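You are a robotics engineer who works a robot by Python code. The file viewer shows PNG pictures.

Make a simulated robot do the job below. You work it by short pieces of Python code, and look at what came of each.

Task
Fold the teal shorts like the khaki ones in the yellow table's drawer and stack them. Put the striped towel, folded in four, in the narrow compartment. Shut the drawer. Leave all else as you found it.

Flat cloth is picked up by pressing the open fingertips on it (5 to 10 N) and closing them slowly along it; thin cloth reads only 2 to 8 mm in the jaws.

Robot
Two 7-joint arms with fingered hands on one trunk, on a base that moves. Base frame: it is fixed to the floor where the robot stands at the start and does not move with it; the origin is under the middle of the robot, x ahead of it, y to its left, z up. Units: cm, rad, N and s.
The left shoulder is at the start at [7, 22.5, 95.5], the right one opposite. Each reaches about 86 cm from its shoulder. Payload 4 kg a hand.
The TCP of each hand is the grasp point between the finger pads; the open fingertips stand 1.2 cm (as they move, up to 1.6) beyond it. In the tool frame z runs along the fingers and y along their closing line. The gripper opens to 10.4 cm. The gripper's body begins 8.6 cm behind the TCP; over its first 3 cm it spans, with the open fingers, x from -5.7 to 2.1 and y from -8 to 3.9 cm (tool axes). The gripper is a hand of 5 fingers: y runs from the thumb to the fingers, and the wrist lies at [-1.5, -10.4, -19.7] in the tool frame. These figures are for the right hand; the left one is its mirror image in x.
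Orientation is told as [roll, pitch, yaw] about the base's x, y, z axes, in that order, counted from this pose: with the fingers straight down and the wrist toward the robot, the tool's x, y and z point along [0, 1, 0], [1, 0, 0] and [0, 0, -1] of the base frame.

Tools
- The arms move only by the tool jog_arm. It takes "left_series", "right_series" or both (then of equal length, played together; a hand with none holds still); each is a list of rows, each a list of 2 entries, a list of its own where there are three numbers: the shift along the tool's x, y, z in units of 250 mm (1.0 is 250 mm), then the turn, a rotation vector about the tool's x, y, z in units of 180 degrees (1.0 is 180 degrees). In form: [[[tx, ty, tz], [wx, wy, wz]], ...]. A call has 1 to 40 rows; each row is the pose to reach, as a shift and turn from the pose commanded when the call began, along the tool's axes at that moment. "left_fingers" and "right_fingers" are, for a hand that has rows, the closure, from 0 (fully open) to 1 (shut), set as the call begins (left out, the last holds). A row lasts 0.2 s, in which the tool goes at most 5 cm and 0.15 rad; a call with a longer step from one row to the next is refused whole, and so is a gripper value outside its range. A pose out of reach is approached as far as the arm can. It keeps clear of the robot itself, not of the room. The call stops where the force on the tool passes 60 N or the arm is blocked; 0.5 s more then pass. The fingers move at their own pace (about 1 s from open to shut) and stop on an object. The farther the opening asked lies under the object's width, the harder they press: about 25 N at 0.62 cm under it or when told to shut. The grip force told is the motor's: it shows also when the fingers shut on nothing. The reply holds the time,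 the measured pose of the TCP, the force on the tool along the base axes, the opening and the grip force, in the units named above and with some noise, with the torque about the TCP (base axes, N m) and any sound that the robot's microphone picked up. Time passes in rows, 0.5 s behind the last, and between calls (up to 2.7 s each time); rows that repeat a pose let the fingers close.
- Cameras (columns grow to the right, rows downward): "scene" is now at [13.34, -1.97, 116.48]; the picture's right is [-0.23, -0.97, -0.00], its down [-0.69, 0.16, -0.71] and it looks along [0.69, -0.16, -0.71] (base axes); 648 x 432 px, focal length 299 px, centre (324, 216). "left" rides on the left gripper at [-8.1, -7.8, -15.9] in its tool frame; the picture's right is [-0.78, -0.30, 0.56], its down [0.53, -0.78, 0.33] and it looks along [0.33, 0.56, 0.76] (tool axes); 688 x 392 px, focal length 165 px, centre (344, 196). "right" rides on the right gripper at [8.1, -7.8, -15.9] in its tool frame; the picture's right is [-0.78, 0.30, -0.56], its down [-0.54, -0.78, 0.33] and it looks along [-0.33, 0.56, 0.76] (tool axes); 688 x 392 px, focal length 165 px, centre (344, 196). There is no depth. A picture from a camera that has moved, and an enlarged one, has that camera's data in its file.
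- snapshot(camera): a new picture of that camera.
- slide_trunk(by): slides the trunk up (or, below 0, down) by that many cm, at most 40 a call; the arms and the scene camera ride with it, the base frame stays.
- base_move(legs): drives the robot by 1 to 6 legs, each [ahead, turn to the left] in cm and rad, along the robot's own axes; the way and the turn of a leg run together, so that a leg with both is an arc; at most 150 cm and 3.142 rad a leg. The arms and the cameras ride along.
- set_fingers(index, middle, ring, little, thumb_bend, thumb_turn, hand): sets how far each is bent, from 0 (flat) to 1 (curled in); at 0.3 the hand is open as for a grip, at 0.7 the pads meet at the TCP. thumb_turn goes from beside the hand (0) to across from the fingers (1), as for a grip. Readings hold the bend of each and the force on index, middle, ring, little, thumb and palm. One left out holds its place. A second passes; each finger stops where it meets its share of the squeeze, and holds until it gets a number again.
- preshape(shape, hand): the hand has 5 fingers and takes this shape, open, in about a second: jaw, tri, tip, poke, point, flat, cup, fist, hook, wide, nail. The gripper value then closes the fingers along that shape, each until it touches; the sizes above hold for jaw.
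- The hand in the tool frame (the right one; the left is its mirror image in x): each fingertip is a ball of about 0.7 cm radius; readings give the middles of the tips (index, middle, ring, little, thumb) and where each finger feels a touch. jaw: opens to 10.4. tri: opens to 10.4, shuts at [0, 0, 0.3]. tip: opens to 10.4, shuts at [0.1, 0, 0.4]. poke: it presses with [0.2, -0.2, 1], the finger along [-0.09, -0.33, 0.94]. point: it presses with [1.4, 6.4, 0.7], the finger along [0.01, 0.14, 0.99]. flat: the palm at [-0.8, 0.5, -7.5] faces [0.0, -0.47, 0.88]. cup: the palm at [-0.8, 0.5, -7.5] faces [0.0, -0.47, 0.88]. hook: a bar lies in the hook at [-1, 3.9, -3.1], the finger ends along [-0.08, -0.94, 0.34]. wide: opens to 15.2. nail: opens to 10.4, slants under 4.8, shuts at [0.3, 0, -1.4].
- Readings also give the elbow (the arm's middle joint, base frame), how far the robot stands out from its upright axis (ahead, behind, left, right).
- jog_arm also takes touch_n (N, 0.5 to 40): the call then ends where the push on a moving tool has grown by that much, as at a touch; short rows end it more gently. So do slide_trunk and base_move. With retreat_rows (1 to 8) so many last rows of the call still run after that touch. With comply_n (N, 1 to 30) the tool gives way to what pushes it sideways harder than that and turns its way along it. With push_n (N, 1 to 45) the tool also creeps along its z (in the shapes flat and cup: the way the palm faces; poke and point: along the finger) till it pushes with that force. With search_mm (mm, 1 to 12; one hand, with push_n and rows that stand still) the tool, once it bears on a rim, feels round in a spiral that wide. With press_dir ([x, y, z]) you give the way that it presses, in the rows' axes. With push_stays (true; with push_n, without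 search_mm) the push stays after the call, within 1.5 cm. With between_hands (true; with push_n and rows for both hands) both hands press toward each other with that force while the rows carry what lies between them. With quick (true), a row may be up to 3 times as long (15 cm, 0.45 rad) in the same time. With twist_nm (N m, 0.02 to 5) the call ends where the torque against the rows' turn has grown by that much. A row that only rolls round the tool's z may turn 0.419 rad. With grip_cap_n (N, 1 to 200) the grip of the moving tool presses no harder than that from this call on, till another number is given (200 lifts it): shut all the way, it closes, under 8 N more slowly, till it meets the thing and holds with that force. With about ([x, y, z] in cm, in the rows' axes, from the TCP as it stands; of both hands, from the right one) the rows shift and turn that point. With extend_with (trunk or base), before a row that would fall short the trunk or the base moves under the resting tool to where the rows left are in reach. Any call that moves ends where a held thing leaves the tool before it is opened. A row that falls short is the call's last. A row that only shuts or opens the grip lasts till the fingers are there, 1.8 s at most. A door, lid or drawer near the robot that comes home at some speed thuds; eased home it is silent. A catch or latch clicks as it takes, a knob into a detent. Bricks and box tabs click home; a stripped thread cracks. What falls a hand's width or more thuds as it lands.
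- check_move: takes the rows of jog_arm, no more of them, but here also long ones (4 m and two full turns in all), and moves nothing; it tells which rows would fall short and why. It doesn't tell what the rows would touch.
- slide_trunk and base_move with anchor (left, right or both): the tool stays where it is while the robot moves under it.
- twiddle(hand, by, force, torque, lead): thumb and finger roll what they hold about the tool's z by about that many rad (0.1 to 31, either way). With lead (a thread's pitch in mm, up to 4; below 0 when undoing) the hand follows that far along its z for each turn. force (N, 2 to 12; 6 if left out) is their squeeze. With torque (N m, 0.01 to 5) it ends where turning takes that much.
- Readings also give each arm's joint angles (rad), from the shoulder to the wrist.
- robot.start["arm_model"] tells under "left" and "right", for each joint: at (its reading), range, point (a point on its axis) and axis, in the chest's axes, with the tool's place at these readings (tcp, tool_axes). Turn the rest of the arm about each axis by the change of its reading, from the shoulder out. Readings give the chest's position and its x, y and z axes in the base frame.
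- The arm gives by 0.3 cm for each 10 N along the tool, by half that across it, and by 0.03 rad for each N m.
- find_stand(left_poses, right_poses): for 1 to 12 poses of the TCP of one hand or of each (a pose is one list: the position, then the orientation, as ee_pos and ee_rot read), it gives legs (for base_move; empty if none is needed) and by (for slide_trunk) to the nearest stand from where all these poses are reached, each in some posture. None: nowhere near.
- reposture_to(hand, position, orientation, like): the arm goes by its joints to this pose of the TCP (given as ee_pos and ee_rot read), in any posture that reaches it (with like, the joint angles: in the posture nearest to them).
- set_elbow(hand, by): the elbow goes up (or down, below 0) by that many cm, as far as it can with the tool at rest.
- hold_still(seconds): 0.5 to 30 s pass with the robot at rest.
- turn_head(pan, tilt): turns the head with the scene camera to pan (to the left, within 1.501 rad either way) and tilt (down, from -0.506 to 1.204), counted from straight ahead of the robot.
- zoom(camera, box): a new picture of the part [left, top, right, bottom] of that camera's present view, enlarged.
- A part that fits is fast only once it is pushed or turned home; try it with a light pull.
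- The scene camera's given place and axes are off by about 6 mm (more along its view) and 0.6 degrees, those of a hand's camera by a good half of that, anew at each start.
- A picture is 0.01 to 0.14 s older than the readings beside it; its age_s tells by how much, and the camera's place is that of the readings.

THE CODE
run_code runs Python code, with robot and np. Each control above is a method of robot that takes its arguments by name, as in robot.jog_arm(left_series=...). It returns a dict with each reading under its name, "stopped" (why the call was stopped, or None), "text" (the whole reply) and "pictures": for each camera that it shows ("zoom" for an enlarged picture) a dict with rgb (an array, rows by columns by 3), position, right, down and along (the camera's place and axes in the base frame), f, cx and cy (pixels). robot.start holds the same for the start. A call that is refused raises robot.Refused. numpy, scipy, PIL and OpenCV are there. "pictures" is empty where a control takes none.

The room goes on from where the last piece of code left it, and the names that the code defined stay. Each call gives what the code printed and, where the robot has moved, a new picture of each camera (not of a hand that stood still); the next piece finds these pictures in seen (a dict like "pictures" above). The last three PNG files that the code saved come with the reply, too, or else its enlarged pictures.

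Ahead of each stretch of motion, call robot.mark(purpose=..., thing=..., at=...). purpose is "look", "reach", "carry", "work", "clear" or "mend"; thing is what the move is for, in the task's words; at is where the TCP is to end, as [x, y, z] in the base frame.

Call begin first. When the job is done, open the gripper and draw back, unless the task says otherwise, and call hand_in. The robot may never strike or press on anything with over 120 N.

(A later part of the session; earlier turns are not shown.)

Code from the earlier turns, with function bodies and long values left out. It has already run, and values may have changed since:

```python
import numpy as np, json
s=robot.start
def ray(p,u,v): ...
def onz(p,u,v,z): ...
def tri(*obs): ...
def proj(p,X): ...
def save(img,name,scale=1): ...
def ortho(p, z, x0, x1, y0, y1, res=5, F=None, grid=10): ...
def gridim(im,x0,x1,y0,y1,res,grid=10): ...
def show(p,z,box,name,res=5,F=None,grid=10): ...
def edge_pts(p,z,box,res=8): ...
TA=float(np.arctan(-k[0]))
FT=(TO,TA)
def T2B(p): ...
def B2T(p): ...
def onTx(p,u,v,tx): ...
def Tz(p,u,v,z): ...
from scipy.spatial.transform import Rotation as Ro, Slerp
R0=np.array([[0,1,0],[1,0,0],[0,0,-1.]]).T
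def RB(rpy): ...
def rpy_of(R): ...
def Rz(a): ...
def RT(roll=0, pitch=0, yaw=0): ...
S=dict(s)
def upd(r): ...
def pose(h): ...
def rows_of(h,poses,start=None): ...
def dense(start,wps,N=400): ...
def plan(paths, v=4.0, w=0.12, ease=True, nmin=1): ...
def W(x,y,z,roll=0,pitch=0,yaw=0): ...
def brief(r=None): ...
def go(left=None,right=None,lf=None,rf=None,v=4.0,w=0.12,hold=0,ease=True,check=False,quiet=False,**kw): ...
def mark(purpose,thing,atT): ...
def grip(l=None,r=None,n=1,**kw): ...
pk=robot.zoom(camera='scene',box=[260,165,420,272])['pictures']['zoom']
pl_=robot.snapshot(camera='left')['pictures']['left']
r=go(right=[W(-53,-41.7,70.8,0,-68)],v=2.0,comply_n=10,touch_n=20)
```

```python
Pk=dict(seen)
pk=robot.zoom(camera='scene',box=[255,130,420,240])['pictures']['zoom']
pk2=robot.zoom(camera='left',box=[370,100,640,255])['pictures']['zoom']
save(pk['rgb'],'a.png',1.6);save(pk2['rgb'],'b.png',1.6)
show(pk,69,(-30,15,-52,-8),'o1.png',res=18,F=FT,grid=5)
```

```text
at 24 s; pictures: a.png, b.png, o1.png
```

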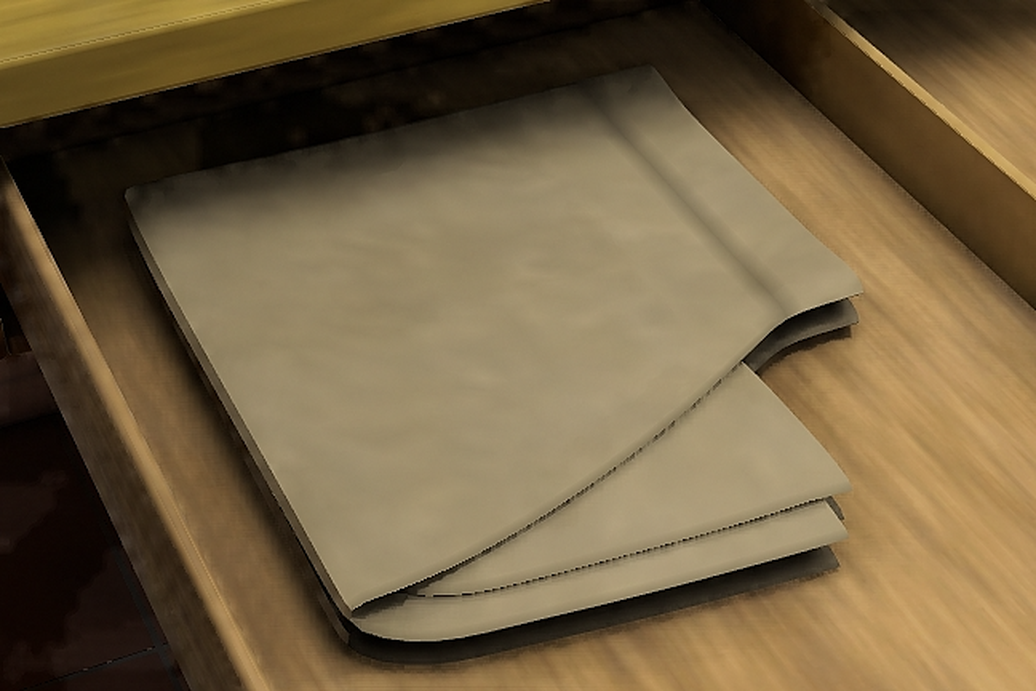

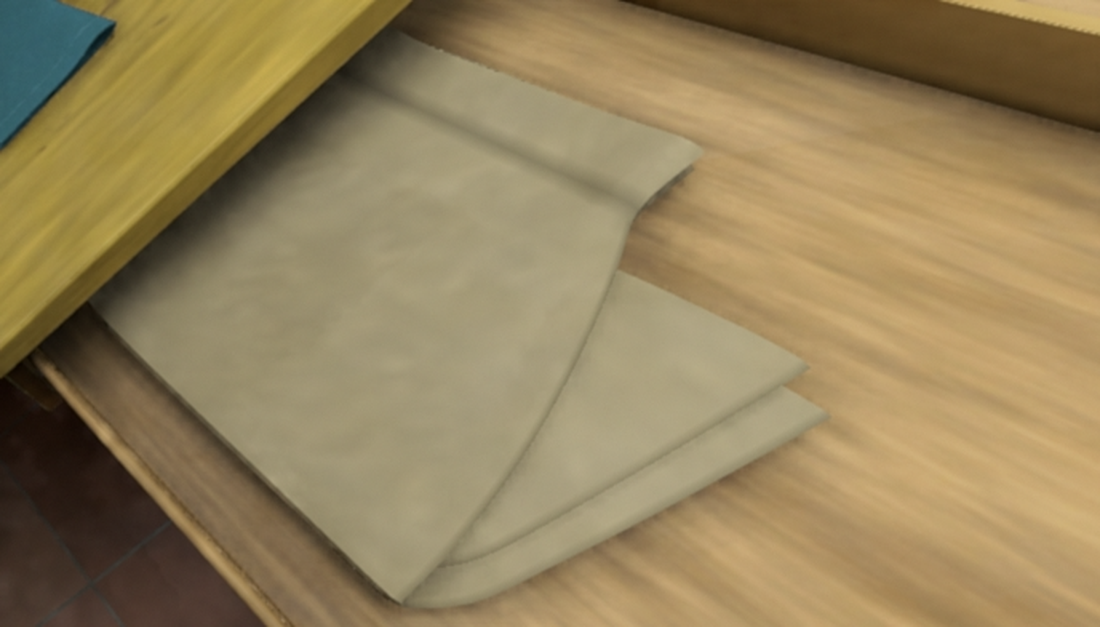

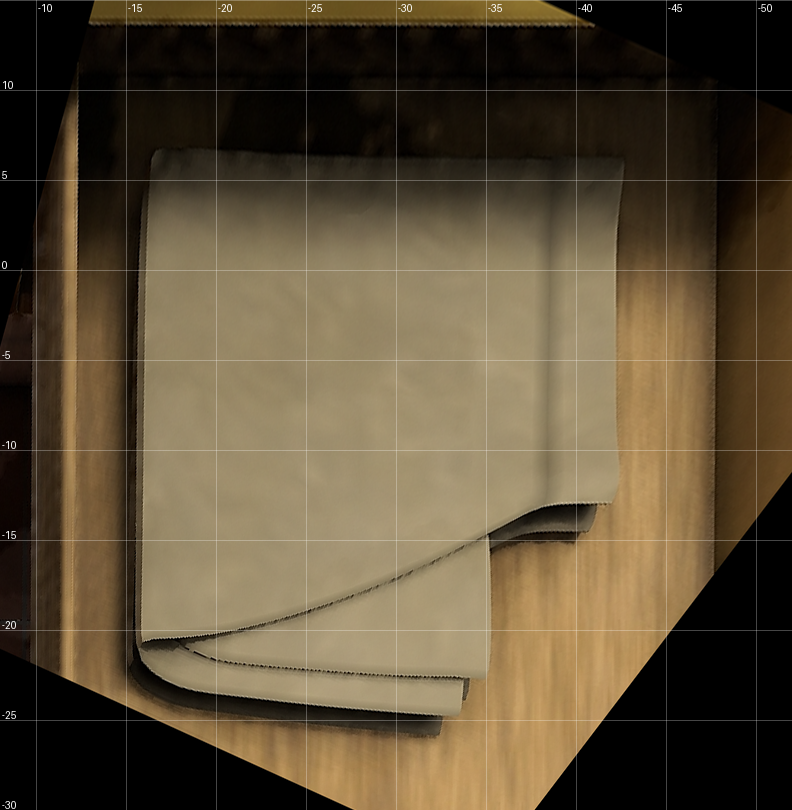

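```python
def tT(*o):
    x,e=tri(*o);return B2T(x).round(1),e
k=1.6
print('waist outer top',tT((pk,862/k,290/k),(pk2,705/k,152/k)))
print('leg2 hem corner',tT((pk,851/k,487/k),(pk2,809/k,368/k)))
print('leg1 hem corner',tT((pk,848/k,536/k),(pk2,828/k,416/k)))
print('fold front corner',tT((pk,353/k,610/k),(pk2,399/k,600/k)))
print('cross',tT((pk,743/k,362/k),(pk2,618/k,270/k)))
sc=Pk['scene'];lf_=Pk['left']
a=robot.zoom(camera='scene',box=[290,150,648,340])['pictures']['zoom']
b=robot.zoom(camera='left',box=[370,0,688,392])['pictures']['zoom']
save(a['rgb'],'a.png',1.6);save(b['rgb'],'b.png',1.6)
show(sc,0,(-80,60,-20,90),'o1.png',res=6,F=FT)
pa,pb=a,b
```

```text
waist outer top (array([-13.2, -42. ,  69.5]), [0.35, 0.35])
leg2 hem corner (array([-22.8, -35.1,  69.4]), [0.31, 0.31])
leg1 hem corner (array([-24.6, -33.9,  68.9]), [0.32, 0.32])
fold front corner (array([-21.2, -16. ,  69.6]), [0.2, 0.2])
cross (array([-15.1, -35.2,  69.4]), [0.31, 0.31])
at 24 s; pictures: a.png, b.png, o1.png
```

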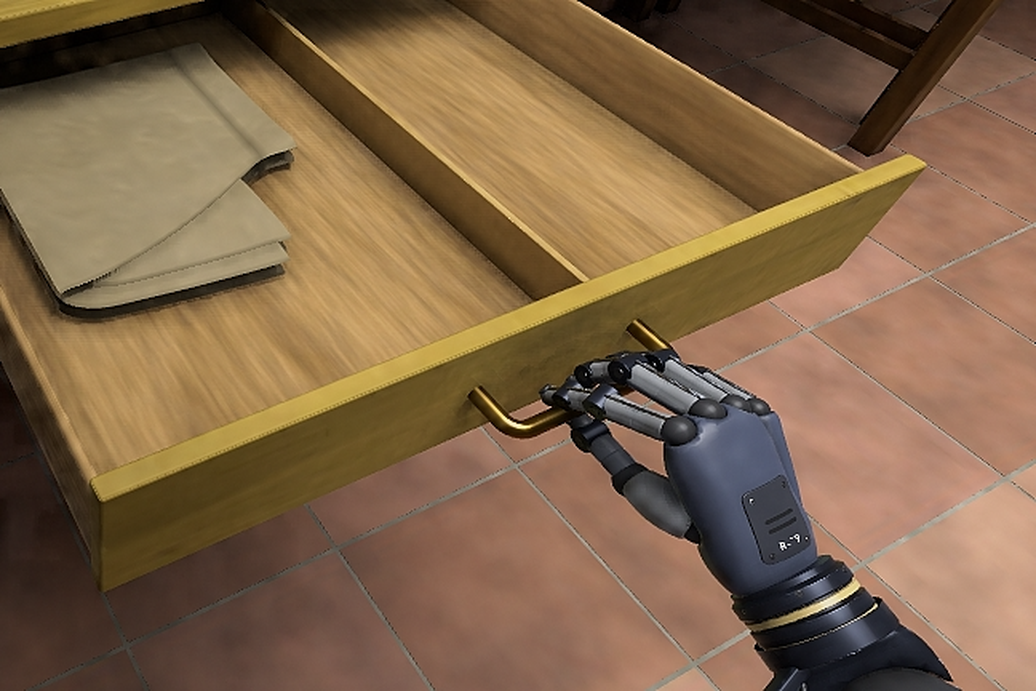

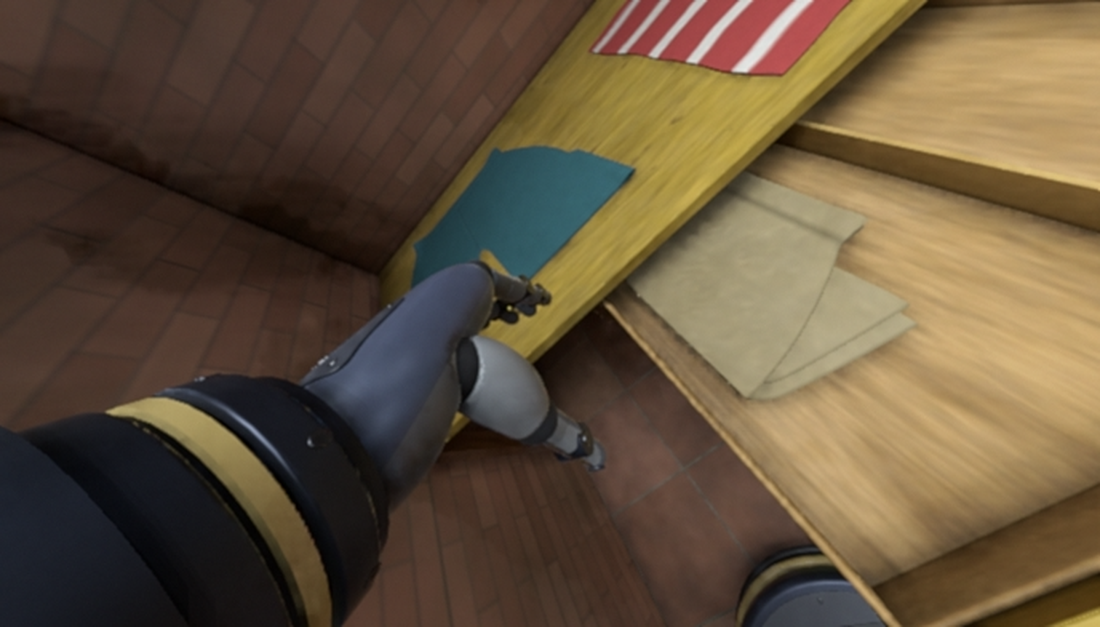

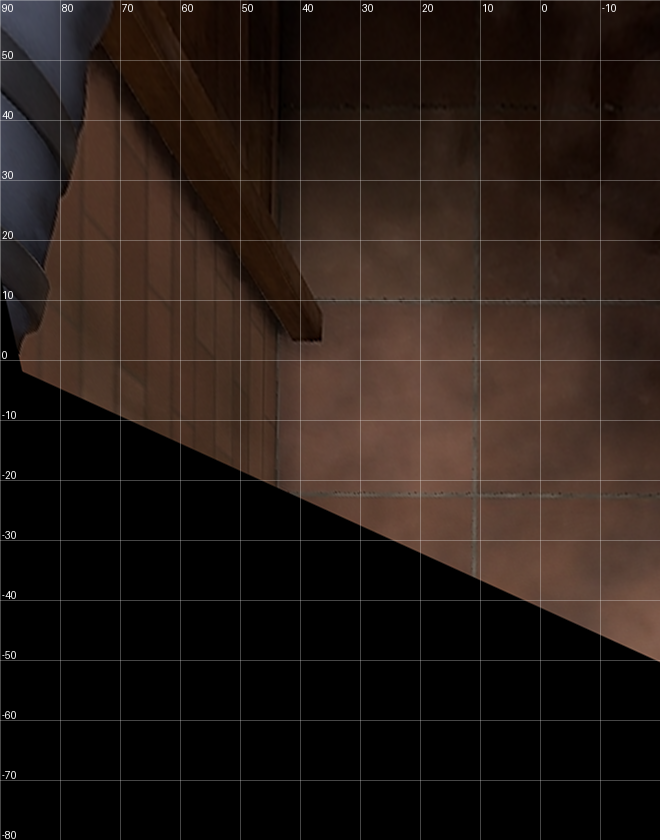

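```python
AM=s['arm_model']
def chest(base=None,cz=None):
    if base is None:
        return np.array(S['chest position']),np.array(S['chest axes']).T
    return T2B([base[0],base[1],cz]),Rz(TA+base[2])
def fk(h,q):
    m=AM[h];R=np.eye(3);t=np.zeros(3);pts=[];axs=[]
    for i in range(7):
        a=R@np.array(m['axis'][i]);p=R@np.array(m['point'][i])+t
        pts.append(p);axs.append(a/np.linalg.norm(a))
        Ri=Ro.from_rotvec(axs[-1]*(q[i]-m['at'][i])).as_matrix()
        R=Ri@R;t=Ri@(t-p)+p
    return R@np.array(m['tcp'])+t,R@np.array(m['tool_axes']).T,np.array(pts),np.array(axs)
for h in('left','right'):
    p,R,pts,_=fk(h,S[h+'_joint angles']);c,Rc=chest()
    print(c+Rc@p,S[h+'_ee_pos'],c+Rc@pts[3],S[h+'_elbow'],np.linalg.norm(pts[3]-pts[1]),np.linalg.norm(pts[5]-pts[3]))
def WR(x,y,z,roll=0,pitch=0,yaw=0): # robot-frame pose
    b=S['robot x, y, heading'];Rb=Rz(b[2])
    return np.array([b[0],b[1],0])+Rb@np.array([x,y,z]),Rb@RB(np.radians([roll,pitch,yaw]))
def chk(**k):
    a={h+'_series':rows_of(h,ps) for h,ps in k.items()}
    r=robot.check_move(**a);print(r['text']);return r
r=chk(left=[WR(45,10,80,0,-10,-30),WR(35,0,55,0,0,-90)]+[WR(x,0,55,0,0,-90) for x in range(32,4,-2)])
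```

```text
[39.200765    1.37754786 98.13765016] [39.18, 1.27, 98.06] [18.11532538 21.40644216 95.34403868] [18.19, 21.39, 95.35] 33.05186534637414 31.06561290583407
[ 16.32518858 -39.13115147  70.62874024] [16.38, -39.36, 70.62] [-34.85206889 -41.44339593  77.20460925] [-35.02, -41.51, 77.2] 33.06800683199372 31.071113460143764
left hand would fall short: row 12, 13, 14, 15, 16 (row 12: the arm would meet the robot's body; short by 2.1 cm and 0.0 rad; the last pose is in reach with the trunk moved by 5.0 cm; with extend_with the robot looks for a place from which the rows are in reach)
left fingertips at the last pose, as now bent (base frame): [[-16.9, -5.8, 54.8], [-15.2, -5.9, 54.7], [-13.5, -6.0, 55.1], [-12.0, -5.7, 57.0], [-16.4, 5.9, 54.9]]
at 24 s; pictures: scene
```

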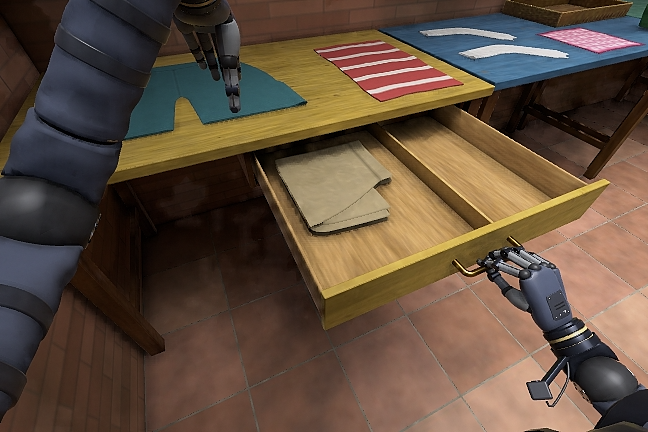

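```python
def short(r): 
    print(r['text'].split('\n')[0][:330])
def chk(**k):
    a={h+'_series':rows_of(h,ps) for h,ps in k.items()}
    r=robot.check_move(**a);short(r);return r
for zz in(32,40,47):
    xs=list(range(20,-24,-2))
    print('z',zz,'row3 = x 20, -2 per row')
    r=chk(left=[WR(45,10,80,0,-10,-30),WR(30,0,zz+5,0,0,-90)]+[WR(x,0,zz,0,0,-90) for x in xs])
# from the side, hand yaw 0 (camera toward the middle)
for xx in(5,-3,-10):
    print('x',xx,'row3 = y 34, -2 per row')
    r=chk(left=[WR(45,25,80,0,-10,0),WR(20,36,45,0,0,0)]+[WR(xx,y,38,0,0,0) for y in range(34,-6,-2)])
```

```text
z 32 row3 = x 20, -2 per row
left hand would fall short: row 15, 16, 17, 18, 19, 20, 21, 22, 23, 24 (row 15: the arm would meet the robot's body; short by 1.1 cm and 0.0 rad; no clear posture reaches the last pose from here; it does with the base 10.0 cm ahead and 0.0 to the left; it does with the tool turned by [0.192, -0.192, 0.0] rad about the base axes;
z 40 row3 = x 20, -2 per row
left hand would fall short: row 15, 16, 17, 18, 19, 20, 21, 22, 23, 24 (row 15: the arm would meet the robot's body; short by 1.1 cm and 0.0 rad; no clear posture reaches the last pose from here; it does with the base 10.0 cm ahead and 0.0 to the left; it does with the tool turned by [0.192, -0.192, 0.0] rad about the base axes;
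z 47 row3 = x 20, -2 per row
left hand would fall short: row 15, 16, 17, 18, 19, 20, 21, 22, 23, 24 (row 15: the arm would meet the robot's body; short by 1.1 cm and 0.0 rad; no clear posture reaches the last pose from here; it does with the base 10.0 cm ahead and 0.0 to the left; it does with the tool turned by [0.192, -0.192, 0.0] rad about the base axes;
x 5 row3 = y 34, -2 per row
left hand would fall short: row 2, 3, 4, 5, 6, 7, 8, 9, 10, 11, 12, 13, 14, 15, 16, 17, 18, 19, 20, 21, 22 (row 2: joint 4 at its end (1 is at the shoulder); short by 42.8 cm and 0.175 rad; no clear posture reaches the last pose from here; it does with the base -10.0 cm ahead and 0.0 to the left; it does with the tool turned by 
x -3 row3 = y 34, -2 per row
left hand would fall short: row 2, 3, 4, 5, 6, 7, 8, 9, 10, 11, 12, 13, 14, 15, 16, 17, 18, 19, 20, 21, 22 (row 2: joint 4 at its end (1 is at the shoulder); short by 42.8 cm and 0.175 rad; no clear posture reaches the last pose from here; it does with the base -20.0 cm ahead and 0.0 to the left; with extend_with the robot looks
x -10 row3 = y 34, -2 per row
left hand would fall short: row 2, 3, 4, 5, 6, 7, 8, 9, 10, 11, 12, 13, 14, 15, 16, 17, 18, 19, 20, 21, 22 (row 2: joint 4 at its end (1 is at the shoulder); short by 42.8 cm and 0.175 rad; no clear posture reaches the last pose from here; it does with the base -20.0 cm ahead and 0.0 to the left; with extend_with the robot looks
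at 24 s; pictures: scene
```

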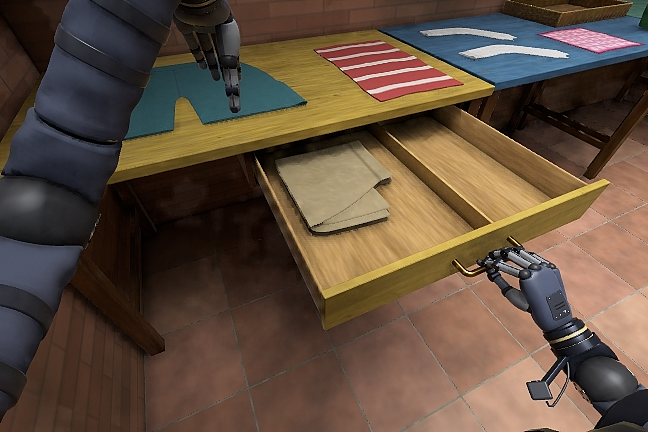

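```python
for xx in(-6,-10,-14,-18,-22,-26):
    print('x',xx,'row6 = y 24, -1 per row')
    r=chk(left=[WR(45,10,80,0,-10,-30),WR(30,0,45,0,0,-90),WR(10,5,32,0,0,-90),WR(5,24,32,0,0,-90),WR(xx,26,32,0,0,-90)]+[WR(xx,y,32,0,0,-90) for y in range(24,0,-1)])
for zz in(28,):
    print('z',zz)
    r=chk(left=[WR(45,10,80,0,-10,-30),WR(30,0,45,0,0,-90),WR(22,0,35,0,0,-90)]+[WR(10,0,z_,0,0,-90) for z_ in range(32,16,-1)])
```

```text
x -6 row6 = y 24, -1 per row
left hand would fall short: row 15, 16, 17, 18, 19, 20, 21, 22, 23, 24, 25, 26, 27, 28, 29 (row 15: the arm would meet the robot's body; short by 0.5 cm and 0.0 rad; no clear posture reaches the last pose from here; it does with the base -10.0 cm ahead and 0.0 to the left; with extend_with the robot looks for a place from which 
x -10 row6 = y 24, -1 per row
left hand would fall short: row 15, 16, 17, 18, 19, 20, 21, 22, 23, 24, 25, 26, 27, 28, 29 (row 15: the arm would meet the robot's body; short by 0.8 cm and 0.0 rad; no clear posture reaches the last pose from here; it does with the base -10.0 cm ahead and 0.0 to the left; with extend_with the robot looks for a place from which 
x -14 row6 = y 24, -1 per row
left hand would fall short: row 15, 16, 17, 18, 19, 20, 21, 22, 23, 24, 25, 26, 27, 28, 29 (row 15: the arm would meet the robot's body; short by 0.8 cm and 0.0 rad; no clear posture reaches the last pose from here; it does with the base 10.0 cm ahead and 0.0 to the left; with extend_with the robot looks for a place from which t
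x -18 row6 = y 24, -1 per row
left hand would fall short: row 15, 16, 17, 18, 19, 20, 21, 22, 23, 24, 25, 26, 27, 28, 29 (row 15: the arm would meet the robot's body; short by 0.7 cm and 0.0 rad; no clear posture reaches the last pose from here; it does with the base 10.0 cm ahead and 0.0 to the left; with extend_with the robot looks for a place from which t
x -22 row6 = y 24, -1 per row
left hand would fall short: row 17, 18, 19, 20, 21, 22, 23, 24, 25, 26, 27, 28, 29 (row 17: the arm would meet the robot's body; short by 1.1 cm and 0.0 rad; no clear posture reaches the last pose from here; it does with the base 10.0 cm ahead and 0.0 to the left; it does with the tool turned by [0.192, -0.192, 0.0] rad about th
x -26 row6 = y 24, -1 per row
every row is in reach
z 28
left hand would fall short: row 9, 10, 11, 12, 13, 14, 15, 16, 17, 18, 19 (row 9: the arm would meet the robot's body; short by 0.5 cm and 0.0 rad; no clear posture reaches the last pose from here; it does with the base -20.0 cm ahead and 0.0 to the left and the trunk moved by -15.0; with extend_with the robot looks for a place
at 24 s; pictures: scene
```

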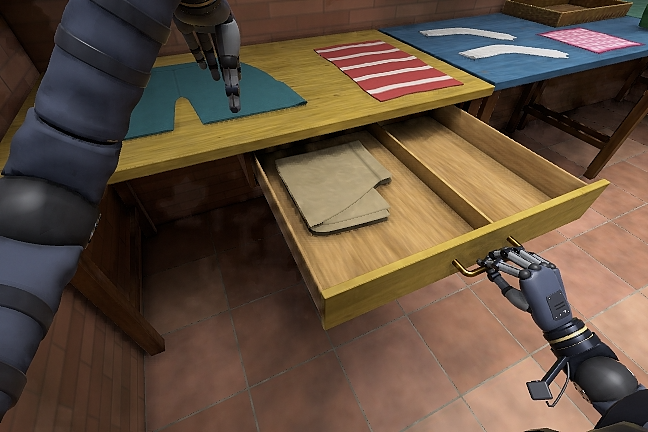

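```python
LIM=np.array(AM['left']['range'])
def jac(h,q):
    p,R,pts,axs=fk(h,q)
    return p,R,pts,np.vstack([np.cross(axs,p-pts).T/100,axs.T])
def track(h,q,poses,ch,qn=None,kn=0.0,sub=4):
    q=np.array(q,float);c,Rc=ch;out=[]
    for (pt,Rt) in poses:
        pt=Rc.T@(pt-c);Rt=Rc.T@Rt
        for it in range(sub):
            p,R,pts,J=jac(h,q)
            e=np.r_[(pt-p)/100,Ro.from_matrix(Rt@R.T).as_rotvec()]
            free=np.ones(7,bool)
            for _ in range(3):
                Jf=J*free;Ji=Jf.T@np.linalg.inv(Jf@Jf.T+1e-5*np.eye(6));dq=Ji@e
                if qn is not None and it==0: dq=dq+(np.diag(free*1.)-Ji@Jf)@(kn*(qn-q))
                bad=((q+dq<LIM[:,0])|(q+dq>LIM[:,1]))&free
                if not bad.any():break
                free&=~bad
            m=np.abs(dq).max()
            if m>.4:dq*=.4/m
            q=np.clip(q+dq,LIM[:,0],LIM[:,1])
        p,R,pts,_=fk(h,q)
        out.append((q.copy(),B2T(c+Rc@pts[3]),B2T(c+Rc@pts[5]),np.linalg.norm(p-pt),Ro.from_matrix(Rt@R.T).magnitude()))
    return out
def samp(start,wps,n=25):
    P,Rs=dense(start,wps)(np.linspace(0,1,n+1)[1:]);return list(zip(P,Rs.as_matrix()))
ch0=(np.array([0,0,95.4]),np.eye(3))
st=(np.array(s['right_ee_pos']),RB(s['right_ee_rot']))
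o=track('right',s['right_joint angles'],samp(st,[W(-13,-44,79,0,-45),W(-7,-41.7,73,0,-68)]),ch0);print(o[-1][0].round(2),'true [-0.3 0.84 -0.07 1.99 1.22 0.34 -0.47]')
o=track('right',[-0.3,0.84,-0.07,1.99,1.22,0.34,-0.47],samp(W(-7,-41.7,73,0,-68),[W(-1.3,-41.7,70.9,0,-68)]),ch0);print(o[-1][0].round(2),'true [-0.04 0.8 -0.26 1.8 1.15 0.35 -0.42]')
o=track('right',[-0.04,0.8,-0.26,1.79,1.15,0.36,-0.42],samp(W(-1.3,-41.7,70.9,0,-68),[W(-30.4,-41.7,70.7,0,-68)]),ch0);print(o[-1][0].round(2),'true [-1.17 0.48 0.48 2.17 0.29 0.74 0.38]')
ch1=chest([-74.8,4.4,-0.197],95.4)
o=track('right',[-0.37,0.66,0.17,1.88,0.24,0.31,0.44],samp(W(-30.6,-41.9,70.7,0,-68),[W(-44.7,-41.8,70.6,-3,-67.6,2.2)]),ch1);print(o[-1][0].round(2),'true [-0.9 0.59 0.46 2.06 0.25 0.56 0.48]')
```

```text
[-0.22  0.28  0.31  1.99  1.92 -0.35 -1.49] true [-0.3 0.84 -0.07 1.99 1.22 0.34 -0.47]
[-0.05  0.79 -0.25  1.8   1.15  0.34 -0.43] true [-0.04 0.8 -0.26 1.8 1.15 0.35 -0.42]
[-1.15  0.47  0.49  2.17  0.25  0.72  0.43] true [-1.17 0.48 0.48 2.17 0.29 0.74 0.38]
[-0.89  0.59  0.46  2.06  0.25  0.55  0.48] true [-0.9 0.59 0.46 2.06 0.25 0.56 0.48]
at 24 s; pictures: none, as the robot has not moved
```

```python
import time
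def rod(a,t):
    x,y,z_=a;c=np.cos(t);s_=np.sin(t);C=1-c
    return np.array([[c+x*x*C,x*y*C-z_*s_,x*z_*C+y*s_],[y*x*C+z_*s_,c+y*y*C,y*z_*C-x*s_],[z_*x*C-y*s_,z_*y*C+x*s_,c+z_*z_*C]])
AX={h:np.array(AM[h]['axis'])/np.linalg.norm(AM[h]['axis'],axis=1)[:,None] for h in AM};PT={h:np.array(AM[h]['point']) for h in AM}
TC={h:np.array(AM[h]['tcp']) for h in AM};TX={h:Ro.from_matrix(np.array(AM[h]['tool_axes']).T).as_matrix() for h in AM}
def fk(h,q):
    R=np.eye(3);t=np.zeros(3);pts=np.zeros((7,3));axs=np.zeros((7,3));at=AM[h]['at']
    for i in range(7):
        a=R@AX[h][i];p=R@PT[h][i]+t;pts[i]=p;axs[i]=a
        Ri=rod(a,q[i]-at[i]);R=Ri@R;t=Ri@(t-p)+p
    return R@TC[h]+t,R@TX[h],pts,axs
def segd(a,b,c,d,n=8):
    u=np.linspace(0,1,n)[:,None];A=a+u*(b-a);e=d-c
    t=np.clip((A-c)@e/(e@e),0,1)[:,None];return np.linalg.norm(A-c-t*e,axis=1).min()
def caps(h,q,ch):
    p,R,pts,_=fk(h,q);c,Rc=ch;f=lambda x:B2T(c+Rc@x);sx=1 if h=='right' else -1
    return [(f(pts[1]),f(pts[3]),6.),(f(pts[3]),f(pts[5]),5.),(f(pts[5]),f(p+R@np.array([-1.5*sx,0,-6])),5.),(f(p+R@np.array([-1.5*sx,0,-6])),f(p),3.5),(f(p+R@np.array([8.1*sx,-7.8,-15.9])),f(pts[5]),3.)]
def armgap(ql,qr,ch):
    return min(segd(a,b,c,d)-r1-r2 for a,b,r1 in caps('left',ql,ch) for c,d,r2 in caps('right',qr,ch))
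def WO(x,y,z,yaw=0,fwd=0,side=0):
    # yaw about z first, then lean: fwd = fingers toward +x(T), side = fingers toward +y(T)
    R=Ro.from_euler('x',np.radians(side)).as_matrix()@Ro.from_euler('y',-np.radians(fwd)).as_matrix()@Rz(np.radians(yaw))@R0
    return T2B([x,y,z]),Rz(TA)@R
def rel(ch_from,ch_to,pz):
    (c0,R0_),(c1,R1)=ch_from,ch_to
    return c1+R1@R0_.T@(pz[0]-c0),R1@R0_.T@pz[1]
def fkpose(h,q,ch):
    p,R,_,_=fk(h,q);return ch[0]+ch[1]@p,ch[1]@R
def simu(h,q,ch,wps,n=14): return track(h,q,samp(fkpose(h,q,ch),wps,n),ch,sub=3)
ql0=S['left_joint angles'];qr0=[-1.05,0.55,0.5,2.1,0.25,0.6,0.48]
t0=time.time()
for base,cz in(([-12,1,-0.1],125),([-12,-1,-0.25],125),([-12,1,-0.1],118),([-14,1,0],120),([-10,1,-0.1],130)):
  for ly0,ly1,fw in((-70,-80,20),(-60,-60,15)):
    ch=chest(base,cz)
    a=simu('left',ql0,ch,[WO(57,-15,81,ly0,fw)]);b=simu('right',qr0,ch,[WO(14.5,-27,81,80)])
    A=simu('left',a[-1][0],ch,[WO(57,2,94,(ly0+ly1)/2,fw),WO(57,19,83,ly1,fw)]);B=simu('right',b[-1][0],ch,[WO(14.5,2,100,90),WO(14.5,31,83,95)])
    g=[armgap(x[0],y[0],ch) for x,y in zip(A,B)]
    print(base,cz,ly0,'errL',round(max(x[3] for x in A+a[-1:]),1),'errR',round(max(x[3] for x in B+b[-1:]),1),'Lelb ymax',round(max(x[1][1] for x in a+A),1),'elb zmin',round(min(x[1][2] for x in A+B),1),'gap',round(min(g),1),'\n   ',A[0][0].round(1),A[-1][0].round(1),B[0][0].round(1),B[-1][0].round(1),A[-1][1].round(0),B[-1][1].round(0))
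print(time.time()-t0)
```

```text
[-12, 1, -0.1] 125 -70 errL 0.0 errR 46.1 Lelb ymax 38.2 elb zmin 107.4 gap 21.6 
    [ 1.  -0.  -1.1  0.7  1.  -0.6 -0.7] [ 0.8  0.6 -0.9  1.   1.6 -0.9 -1.5] [-0.9  2.1 -0.1  2.3 -0.6  0.1  1.4] [-0.9  2.4  0.4  2.4 -0.6  0.2  1.8] [ 21.  38. 107.] [ 11. -46. 139.]
[-12, 1, -0.1] 125 -60 errL 0.0 errR 46.1 Lelb ymax 39.0 elb zmin 106.6 gap 20.9 
    [ 1.  -0.  -1.1  0.7  0.9 -0.6 -0.4] [ 0.8  0.6 -0.9  1.1  1.4 -0.7 -1. ] [-0.9  2.1 -0.1  2.3 -0.6  0.1  1.4] [-0.9  2.4  0.4  2.4 -0.6  0.2  1.8] [ 19.  39. 107.] [ 11. -46. 139.]
[-12, -1, -0.25] 125 -70 errL 0.0 errR 7.3 Lelb ymax 38.9 elb zmin 97.8 gap 6.9 
    [ 0.9  0.3 -1.   1.1  0.9 -0.7 -0.5] [ 0.7  0.9 -0.8  1.1  1.7 -0.8 -1.4] [ 0.3  1.  -0.9  2.2 -1.8  1.1  2.3] [ 0.5 -0.4 -1.4  1.5 -2.5  1.2  2.8] [ 21.  39. 108.] [  7. -15.  99.]
[-12, -1, -0.25] 125 -60 errL 0.0 errR 7.3 Lelb ymax 39.6 elb zmin 97.8 gap 6.9 
    [ 0.9  0.3 -1.   1.1  0.8 -0.7 -0.2] [ 0.6  0.9 -0.8  1.2  1.5 -0.7 -1. ] [ 0.3  1.  -0.9  2.2 -1.8  1.1  2.3] [ 0.5 -0.4 -1.4  1.5 -2.5  1.2  2.8] [ 20.  40. 108.] [  7. -15.  99.]
[-12, 1, -0.1] 118 -70 errL 0.0 errR 40.5 Lelb ymax 39.4 elb zmin 101.5 gap 18.3 
    [ 1.   0.  -1.   0.9  0.9 -0.8 -0.6] [ 0.9  0.7 -0.8  1.2  1.5 -1.  -1.3] [-1.   1.8  0.4  2.4 -1.4  0.6  2.3] [-1.1  2.3  1.   2.5 -1.3  0.5  2.8] [ 20.  39. 101.] [ 12. -47. 129.]
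[-12, 1, -0.1] 118 -60 errL 0.0 errR 40.5 Lelb ymax 40.1 elb zmin 100.4 gap 17.7 
    [ 1.   0.  -1.   0.9  0.8 -0.8 -0.3] [ 0.8  0.7 -0.7  1.3  1.3 -0.9 -0.8] [-1.   1.8  0.4  2.4 -1.4  0.6  2.3] [-1.1  2.3  1.   2.5 -1.3  0.5  2.8] [ 19.  40. 100.] [ 12. -47. 129.]
[-14, 1, 0] 120 -70 errL 2.2 errR 40.0 Lelb ymax 34.7 elb zmin 103.5 gap 17.4 
    [ 1.1 -0.2 -1.   0.7  1.  -0.7 -0.8] [ 1.   0.4 -0.8  0.8  1.4 -1.  -1.5] [-1.   1.6  0.4  2.3 -1.5  0.6  2.3] [-1.1  2.3  1.   2.5 -1.4  0.5  2.8] [ 19.  35. 104.] [ 13. -46. 129.]
[-14, 1, 0] 120 -60 errL 2.1 errR 40.0 Lelb ymax 35.8 elb zmin 102.0 gap 16.8 
    [ 1.1 -0.2 -1.   0.7  0.9 -0.7 -0.5] [ 0.9  0.4 -0.7  1.   1.3 -0.9 -1. ] [-1.   1.6  0.4  2.3 -1.5  0.6  2.3] [-1.1  2.3  1.   2.5 -1.4  0.5  2.8] [ 18.  36. 102.] [ 13. -46. 129.]
[-10, 1, -0.1] 130 -70 errL 0.3 errR 0.0 Lelb ymax 38.9 elb zmin 101.2 gap 8.4 
    [ 1.  -0.  -1.3  0.7  1.1 -0.5 -0.7] [ 0.8  0.6 -1.1  1.   1.8 -0.7 -1.6] [ 0.2  1.3 -0.9  2.2 -1.8  0.7  2.2] [ 0.4 -0.4 -1.4  1.2 -2.6  1.   2.7] [ 22.  38. 112.] [  9.  -9. 103.]
[-10, 1, -0.1] 130 -60 errL 32.4 errR 0.0 Lelb ymax 21.6 elb zmin 101.2 gap -4.2 
    [ 1.  -0.3 -0.4  0.1  0.7 -0.4 -1. ] [ 1.  -0.3 -0.3  0.1  0.6 -0.4 -1. ] [ 0.2  1.3 -0.9  2.2 -1.8  0.7  2.2] [ 0.4 -0.4 -1.4  1.2 -2.6  1.   2.7] [ 26.   9. 115.] [  9.  -9. 103.]
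3.828801393508911
at 24 s; pictures: none, as the robot has not moved
```

```python
def rv(R):
    v=np.array([R[2,1]-R[1,2],R[0,2]-R[2,0],R[1,0]-R[0,1]]);s_=np.linalg.norm(v)/2;c=(np.trace(R)-1)/2
    return v/2 if s_<1e-8 else v/(2*s_)*np.arctan2(s_,c)
def ik(h,q,pz,ch,n=40,lim=True):
    pt=ch[1].T@(pz[0]-ch[0]);Rt=ch[1].T@pz[1];q=np.array(q,float)
    for i in range(n):
        p,R,pts,J=jac(h,q);e=np.r_[(pt-p)/100,rv(Rt@R.T)]
        if np.abs(e).max()<3e-4: return q,True
        dq=J.T@np.linalg.solve(J@J.T+1e-4*np.eye(6),e);m=np.abs(dq).max()
        q=q+dq*min(1,.5/m)
        if lim:q=np.clip(q,LIM[:,0],LIM[:,1])
    return q,False
rng=np.random.default_rng(0)
def sols(h,pz,ch,n=40):
    out=[]
    for i in range(n):
        q0=rng.uniform(LIM[:,0],LIM[:,1]);q0[3]=rng.uniform(.7,2);q0[0]=rng.uniform(-.5,1.6);q0[1]=rng.uniform(-.3,1.6);q0[2]=rng.uniform(-2,1)
        q,ok=ik(h,q0,pz,ch)
        if ok and all(np.abs(q-o).max()>.2 for o in out): out.append(q)
    return out
def margin(q): return np.minimum(q-LIM[:,0],LIM[:,1]-q).min()
base,cz=[-17,1,-0.1],123
ch=chest(base,cz)
LW=[WO(56.5,19.5,81,-80,22),WO(56.5,2,94,-80,35),WO(56.5,-15,83,-70,40)]
RW=[WO(14.5,31.5,81,85,0),WO(14.5,2,99,85,0),WO(14.5,-27,83,80,0)]
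RES={}
for h,WP in(('left',LW),('right',RW)):
    RES[h]=[]
    for q in sols(h,WP[0],ch,60):
        A=[(q,)+track(h,q,[WP[0]],ch)[0][1:]]+simu(h,q,ch,WP[1:])
        RES[h].append(A)
        print(h,q.round(2),'->',A[-1][0].round(2),'err',round(max(x[3] for x in A),1),'marg',round(min(margin(x[0]) for x in A),2),'elb',A[0][1].round(0),A[7][1].round(0),A[-1][1].round(0))
```

```text
left [ 1.08 -0.1   1.3   0.66  2.86  1.3   0.93] -> [ 1.1  -0.39  1.31  0.06  2.86  0.22  1.09] err 6.8 marg 0.0 elb [ 21.  19. 108.] [ 20.   9. 113.] [ 19.   9. 109.]
left [ 0.95  0.46 -0.85  0.66 -1.5   0.91  1.46] -> [ 0.98 -0.13 -1.1   0.54 -2.41  0.25  2.48] err 0.0 marg 0.27 elb [ 19.  33. 107.] [ 20.  32. 109.] [ 19.  14. 106.]
left [ 1.18  0.53 -1.61  0.66  2.39 -0.7  -1.82] -> [ 1.33 -0.21 -2.48  0.54  2.53  0.12 -1.01] err 0.0 marg 0.01 elb [ 21.  35. 112.] [ 24.  32. 124.] [ 22.  12. 114.]
left [ 0.9   0.4  -0.6   0.66 -1.72  0.98  1.45] -> [ 0.92 -0.17 -0.85  0.54 -2.47  0.3   2.27] err 0.0 marg 0.23 elb [ 18.  32. 105.] [ 19.  30. 105.] [ 18.  13. 105.]
left [ 1.41  0.42 -2.45  0.66 -2.86 -0.64 -2.21] -> [ 1.22 -0.13 -1.99  0.54 -2.86  0.09 -2.43] err 0.0 marg 0.0 elb [ 23.  32. 117.] [ 24.  29. 127.] [ 22.  14. 111.]
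left [ 0.85  0.29 -0.21  0.66  1.07 -1.11 -1.74] -> [ 0.85 -0.26 -0.45  0.54  0.54 -0.37 -1.17] err 0.0 marg 0.14 elb [ 18.  29. 103.] [ 17.  24. 101.] [ 16.  11. 104.]
left [ 0.96  0.47 -0.9   0.66  1.69 -0.89 -1.69] -> [ 1.   -0.12 -1.16  0.54  0.74 -0.24 -0.61] err 0.0 marg 0.28 elb [ 19.  34. 107.] [ 21.  33. 110.] [ 19.  14. 106.]
left [ 0.95 -0.03  0.85  0.66  0.13 -1.31 -2.05] -> [ 0.83 -0.39  0.07  0.54  0.33 -0.43 -1.51] err 0.0 marg 0.0 elb [ 20.  21. 105.] [ 15.   9. 103.] [ 15.   8. 104.]
left [ 0.89  0.39 -0.53  0.66  1.36 -1.01 -1.69] -> [ 0.91 -0.18 -0.78  0.54  0.65 -0.31 -0.93] err 0.0 marg 0.22 elb [ 18.  32. 105.] [ 19.  29. 104.] [ 18.  13. 104.]
left [ 1.09  0.52 -1.32  0.66  2.09 -0.77 -1.74] -> [ 1.12 -0.1  -1.61  0.54  0.7  -0.15 -0.1 ] err 0.0 marg 0.3 elb [ 20.  35. 110.] [ 23.  34. 118.] [ 21.  14. 109.]
left [ 1.01  0.49 -1.06  0.66 -1.3   0.84  1.44] -> [ 1.04 -0.11 -1.34  0.54 -2.38  0.2   2.7 ] err 0.0 marg 0.27 elb [ 19.  34. 108.] [ 22.  33. 112.] [ 20.  14. 107.]
left [ 1.12 -0.11  1.43  0.66 -0.39 -1.28 -2.25] -> [ 0.83 -0.39  0.06  0.54  0.34 -0.43 -1.51] err 0.0 marg 0.0 elb [ 22.  18. 109.] [ 15.   9. 103.] [ 15.   8. 104.]
left [ 1.28  0.51 -1.94  0.66 -0.38  0.65  1.19] -> [ 1.3  -0.18 -2.34  0.54 -0.44 -0.1   1.8 ] err 0.0 marg 0.14 elb [ 22.  34. 114.] [ 24.  30. 126.] [ 22.  12. 113.]
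left [ 1.36  0.47 -2.23  0.66 -0.01  0.63  1.05] -> [ 1.26 -0.15 -2.17  0.54 -0.11 -0.09  1.3 ] err 0.0 marg 0.2 elb [ 23.  33. 116.] [ 24.  29. 127.] [ 22.  13. 112.]
left [ 1.42  0.42 -2.47  0.66  0.31  0.64  0.92] -> [ 1.23 -0.13 -2.05  0.54  0.15 -0.09  0.92] err 0.0 marg 0.08 elb [ 23.  32. 117.] [ 24.  29. 127.] [ 22.  14. 111.]
left [ 1.17  0.53 -1.58  0.66 -0.78  0.71  1.33] -> [ 1.32 -0.2  -2.46  0.54 -0.6  -0.12  2.09] err 0.0 marg 0.02 elb [ 21.  35. 111.] [ 24.  32. 123.] [ 22.  12. 114.]
left [ 1.03  0.5  -1.12  0.66  1.89 -0.82 -1.71] -> [ 1.06 -0.11 -1.4   0.54  0.76 -0.19 -0.37] err 0.0 marg 0.3 elb [ 19.  34. 108.] [ 22.  34. 113.] [ 20.  14. 107.]
left [ 0.88  0.07  0.47  0.66  0.46 -1.27 -1.92] -> [ 0.83 -0.39  0.05  0.54  0.34 -0.43 -1.5 ] err 0.0 marg 0.01 elb [ 19.  23. 103.] [ 15.  12. 102.] [ 15.   8. 104.]
left [ 0.86  0.33 -0.34  0.66 -1.95  1.07  1.43] -> [ 0.87 -0.22 -0.59  0.54 -2.55  0.35  2.07] err 0.0 marg 0.18 elb [ 18.  30. 104.] [ 18.  26. 102.] [ 17.  12. 104.]
right [ 0.83 -0.4  -1.61  1.17  0.85 -0.89  0.  ] -> [ 0.62  1.32 -1.2   2.05  1.7  -0.77 -1.07] err 0.0 marg 0.01 elb [ 11. -10. 103.] [ 13. -37. 109.] [ -9. -54. 115.]
at 24 s; pictures: none, as the robot has not moved
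```

```python
def sweep(h,q,pz,ch,step=.08):
    q,ok=ik(h,q,pz,ch,lim=False)
    if not ok: return []
    out=[q]
    for sg in(1,-1):
        qq=q.copy();prev=None
        for i in range(45):
            J=jac(h,qq)[3];n=np.linalg.svd(J)[2][-1]
            n=n*(np.sign(n@prev) if prev is not None else sg*np.sign(n[2]));prev=n
            qq,ok=ik(h,qq+step*n,pz,ch,n=5,lim=False)
            if margin(qq)<-.35:break
            out.append(qq)
    return out
for base in([-17,1,0],[-17,2,0.1],[-14,2,0.05],[-20,1,0],[-17,3,0]):
  for cz in(112,120,128):
    ch=chest(base,cz);line=''
    for yaw in(90,65):
        pz=WO(14.5,31.5,81,yaw,0)
        Q=sweep('right',[0.83,-0.3,-1.61,1.17,0.85,-0.89,0],pz,ch)
        if Q:
            q=max(Q,key=margin);line+=' | y%d m %.2f %s elb %s'%(yaw,margin(q),q.round(1),caps('right',q,ch)[0][1].round(0))
    d=[np.linalg.norm(ch[0]+ch[1]@np.array([7,22.5,0])-(p+R@np.array([1.5,-10.4,-19.7]))) for p,R in(LW[0],LW[2])]
    print(base,cz,'Ld',np.round(d,1),line)
```

```text
[-17, 1, 0] 112 Ld [60.6 61.3]  | y90 m 0.10 [ 1.2 -0.3 -1.6  1.4  1.1 -1.   0.2] elb [ 18. -10.  99.] | y65 m 0.08 [ 1.1 -0.3 -1.6  1.5  0.7 -1.2  0.7] elb [17. -9. 98.]
[-17, 1, 0] 120 Ld [62.7 63.7]  | y90 m 0.11 [ 0.9 -0.3 -1.5  1.3  0.9 -1.   0. ] elb [ 14. -10. 101.] | y65 m 0.09 [ 0.8 -0.3 -1.6  1.4  0.5 -1.1  0.6] elb [ 13. -10.  99.]
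[-17, 1, 0] 128 Ld [65.8 67.1]  | y90 m 0.08 [ 0.8 -0.3 -1.6  1.1  0.9 -0.8 -0.2] elb [ 11.  -9. 106.] | y65 m 0.09 [ 0.7 -0.3 -1.6  1.2  0.4 -0.9  0.5] elb [  9.  -9. 104.]
[-17, 2, 0.1] 112 Ld [62.6 63.9]  | y90 m 0.24 [ 1.2 -0.2 -1.6  1.6  1.  -1.   0.3] elb [ 21. -10. 100.] | y65 m 0.20 [ 1.1 -0.2 -1.6  1.6  0.7 -1.2  0.8] elb [20. -8. 98.]
[-17, 2, 0.1] 120 Ld [64.7 66.3]  | y90 m 0.25 [ 1.  -0.2 -1.6  1.4  0.9 -0.9  0.1] elb [ 18. -10. 102.] | y65 m 0.22 [ 0.9 -0.2 -1.6  1.5  0.5 -1.1  0.7] elb [16. -9. 99.]
[-17, 2, 0.1] 128 Ld [67.7 69.5]  | y90 m 0.22 [ 0.8 -0.2 -1.6  1.2  0.8 -0.8  0. ] elb [ 15. -10. 106.] | y65 m 0.21 [ 0.7 -0.2 -1.6  1.3  0.4 -1.   0.6] elb [ 12.  -9. 104.]
[-14, 2, 0.05] 112 Ld [58.6 60.3]  | y90 m 0.17 [ 1.1 -0.2 -1.6  1.6  1.  -1.   0.3] elb [22. -9. 99.] | y65 m 0.13 [ 1.1 -0.3 -1.6  1.7  0.6 -1.3  0.8] elb [21. -8. 97.]
[-14, 2, 0.05] 120 Ld [60.9 62.8]  | y90 m 0.19 [ 0.9 -0.2 -1.6  1.5  0.8 -1.   0.1] elb [ 18. -10. 100.] | y65 m 0.16 [ 0.8 -0.2 -1.6  1.5  0.4 -1.2  0.7] elb [16. -9. 98.]
[-14, 2, 0.05] 128 Ld [64.1 66.2]  | y90 m 0.18 [ 0.7 -0.2 -1.5  1.3  0.7 -0.9 -0. ] elb [ 14. -10. 104.] | y65 m 0.17 [ 0.6 -0.2 -1.6  1.3  0.3 -1.   0.6] elb [ 12. -10. 103.]
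[-20, 1, 0] 112 Ld [63.5 63.8]  | y90 m 0.11 [ 1.2 -0.3 -1.6  1.3  1.2 -0.9  0.1] elb [ 16. -10. 101.] | y65 m 0.09 [ 1.2 -0.3 -1.6  1.4  0.8 -1.1  0.7] elb [ 15.  -9. 100.]
[-20, 1, 0] 120 Ld [65.6 66.2]  | y90 m 0.10 [ 1.  -0.3 -1.6  1.2  1.  -0.9 -0.1] elb [ 13. -10. 103.] | y65 m 0.10 [ 0.9 -0.3 -1.6  1.3  0.6 -1.   0.6] elb [ 11. -10. 101.]
[-20, 1, 0] 128 Ld [68.5 69.4]  | y90 m 0.06 [ 0.8 -0.3 -1.6  1.   1.  -0.8 -0.2] elb [  9.  -9. 107.] | y65 m 0.08 [ 0.7 -0.3 -1.6  1.1  0.5 -0.9  0.5] elb [  8.  -9. 106.]
[-17, 3, 0] 112 Ld [60.4 62.2]  | y90 m 0.17 [ 1.2 -0.2 -1.6  1.5  1.  -1.   0.2] elb [ 19. -10.  99.] | y65 m 0.13 [ 1.1 -0.3 -1.6  1.6  0.7 -1.2  0.7] elb [18. -9. 97.]
[-17, 3, 0] 120 Ld [62.6 64.6]  | y90 m 0.17 [ 0.9 -0.2 -1.5  1.4  0.9 -1.   0. ] elb [ 15. -10. 101.] | y65 m 0.16 [ 0.8 -0.2 -1.6  1.5  0.5 -1.1  0.6] elb [ 13. -10.  99.]
[-17, 3, 0] 128 Ld [65.7 67.9]  | y90 m 0.15 [ 0.8 -0.2 -1.6  1.2  0.8 -0.8 -0.1] elb [ 12.  -9. 105.] | y65 m 0.16 [ 0.7 -0.2 -1.6  1.3  0.4 -1.   0.5] elb [ 10. -10. 103.]
at 24 s; pictures: none, as the robot has not moved
```

```python
base,cz=[-15.5,1.8,0.02],118
ch=chest(base,cz);chn=chest()
LW=[WO(56.5,19.5,81,-80,20),WO(56.5,2,94,-80,32),WO(56.5,-15,83,-70,38)]
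RW=[WO(14.5,31.5,81,85,0),WO(14.5,2,98,85,0),WO(14.5,-27,83,80,0)]
qr0=S['right_joint angles']
a=simu('left',ql0,ch,[WO(55,15,98,-50,20),LW[0]]);A=simu('left',a[-1][0],ch,LW[1:])
b=simu('right',qr0,ch,[WO(20,-15,98,30,20),WO(16,20,92,75,5),RW[0]],24);B=simu('right',b[-1][0],ch,RW[1:])
for nm,X in(('a',a),('A',A),('b',b),('B',B)):
    print(nm,'err',round(max(x[3] for x in X),1),'marg',round(min(margin(x[0]) for x in X),2),'q end',X[-1][0].round(2))
    print('   ',[x[1].round(0).tolist() for x in X[1::3]])
print('gap',[round(armgap(x[0],y[0],ch),1) for x,y in zip(a[-1:]+A,b[-1:]+B)])
m=lambda L:[rel(ch,chn,p) for p in L]
Lr=samp(fkpose('left',ql0,ch),[WO(55,15,98,-50,20),LW[0]],16)+samp(LW[0],LW[1:],14)
Rr=samp(fkpose('right',qr0,ch),[WO(20,-15,98,30,20),WO(16,20,92,75,5),RW[0]],16)+samp(RW[0],RW[1:],14)
r=chk(left=m(Lr),right=m(Rr));print(r['text'])
```

```text
a err 0.0 marg 0.1 q end [ 1.01  0.29 -0.7   0.69  1.37 -1.06 -1.55]
    [[24.0, 28.0, 113.0], [21.0, 33.0, 107.0], [18.0, 37.0, 103.0], [17.0, 37.0, 102.0], [19.0, 33.0, 102.0]]
A err 0.0 marg 0.1 q end [ 1.01 -0.3  -0.94  0.53  0.7  -0.41 -0.8 ]
    [[19.0, 34.0, 103.0], [20.0, 32.0, 104.0], [21.0, 28.0, 103.0], [20.0, 23.0, 102.0], [18.0, 14.0, 103.0]]
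b err 32.6 marg 0.0 q end [-1.15  2.56  1.    2.37  1.28 -0.44  0.46]
    [[-29.0, -42.0, 104.0], [-17.0, -51.0, 110.0], [13.0, -38.0, 137.0], [19.0, -37.0, 129.0], [19.0, -37.0, 129.0], [19.0, -37.0, 129.0], [19.0, -37.0, 129.0], [19.0, -37.0, 129.0]]
B err 2.6 marg 0.0 q end [-0.21  1.72 -0.48  2.23  2.02 -0.52 -1.24]
    [[18.0, -37.0, 131.0], [15.0, -40.0, 131.0], [11.0, -44.0, 132.0], [2.0, -51.0, 127.0], [-5.0, -53.0, 122.0]]
gap [np.float64(19.4), np.float64(19.0), np.float64(19.4), np.float64(20.0), np.float64(20.6), np.float64(21.3), np.float64(20.2), np.float64(19.3), np.float64(18.7), np.float64(18.5), np.float64(18.9), np.float64(19.6), np.float64(20.2), np.float64(20.2), np.float64(20.2)]
right hand would fall short: row 3, 4, 5, 6, 7, 8, 9, 10, 11, 12, 13, 14, 15, 16, 17, 18, 19, 20, 21, 22, 23, 24, 25, 26, 27, 28 (row 3: joint 4 at its end (1 is at the shoulder); short by 4.6 cm and 0.175 rad; another posture of the arm reaches the last pose; with extend_with the robot looks for a place from which the rows are 
right hand would fall short: row 3, 4, 5, 6, 7, 8, 9, 10, 11, 12, 13, 14, 15, 16, 17, 18, 19, 20, 21, 22, 23, 24, 25, 26, 27, 28 (row 3: joint 4 at its end (1 is at the shoulder); short by 4.6 cm and 0.175 rad; another posture of the arm reaches the last pose; with extend_with the robot looks for a place from which the rows are in reach)
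left fingertips at the last pose, as now bent (base frame): [[50.8, -23.7, 61.1], [52.1, -23.3, 62.1], [53.2, -22.8, 63.4], [53.1, -22.0, 65.7], [48.2, -12.5, 59.1]]
right fingertips at the last pose, as now bent (base frame): [[6.1, -28.4, 60.3], [8.2, -28.8, 60.3], [10.0, -28.7, 60.6], [11.4, -29.2, 61.9], [6.9, -29.8, 60.4]]
at 24 s; pictures: scene
```

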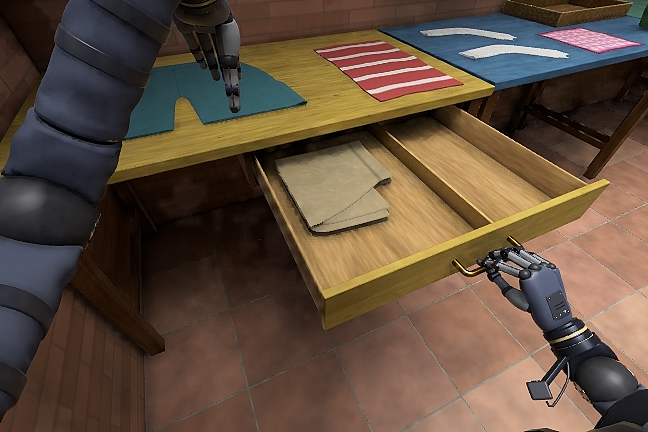

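```python
RA=[WO(32,-25,94,20,35),WO(30,5,91,60,15),WO(17,27,87,82,3),RW[0]]
b=simu('right',qr0,ch,RA,24);B=simu('right',b[-1][0],ch,RW[1:])
for nm,X in(('b',b),('B',B)):
    print(nm,'err',round(max(x[3] for x in X),1),'marg',round(min(margin(x[0]) for x in X),2),'q end',X[-1][0].round(2))
    print('   ',[x[1].round(0).tolist() for x in X[2::3]])
print('gap',[round(float(armgap(x[0],y[0],ch)),1) for x,y in zip(a[-1:]+A,b[-1:]+B)])
Rr=samp(fkpose('right',qr0,ch),RA,16)+samp(RW[0],RW[1:],14)
r=chk(left=m(Lr),right=m(Rr))
```

```text
b err 0.0 marg 0.1 q end [ 0.64 -0.29 -1.29  1.45  0.58 -1.22 -0.02]
    [[-20.0, -45.0, 99.0], [-8.0, -48.0, 99.0], [2.0, -43.0, 96.0], [9.0, -35.0, 94.0], [13.0, -28.0, 94.0], [14.0, -20.0, 94.0], [13.0, -13.0, 94.0], [11.0, -9.0, 93.0]]
B err 1.5 marg 0.03 q end [-0.31  0.53  0.41  2.23  1.32 -1.79 -1.12]
    [[14.0, -17.0, 94.0], [15.0, -25.0, 95.0], [8.0, -34.0, 92.0], [-7.0, -37.0, 89.0]]
gap [0.1, 1.2, 2.4, 3.9, 6.4, 9.2, 12.1, 15.2, 17.1, 16.5, 16.6, 17.7, 18.9, 19.5, 20.2]
right hand would fall short: row 25, 26, 27, 28 (row 25: joint 4 at its end (1 is at the shoulder); short by 2.2 cm and 0.017 rad; another posture of the arm reaches the last pose; with extend_with the robot looks for a place from which the rows are in reach)
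at 24 s; pictures: scene
```

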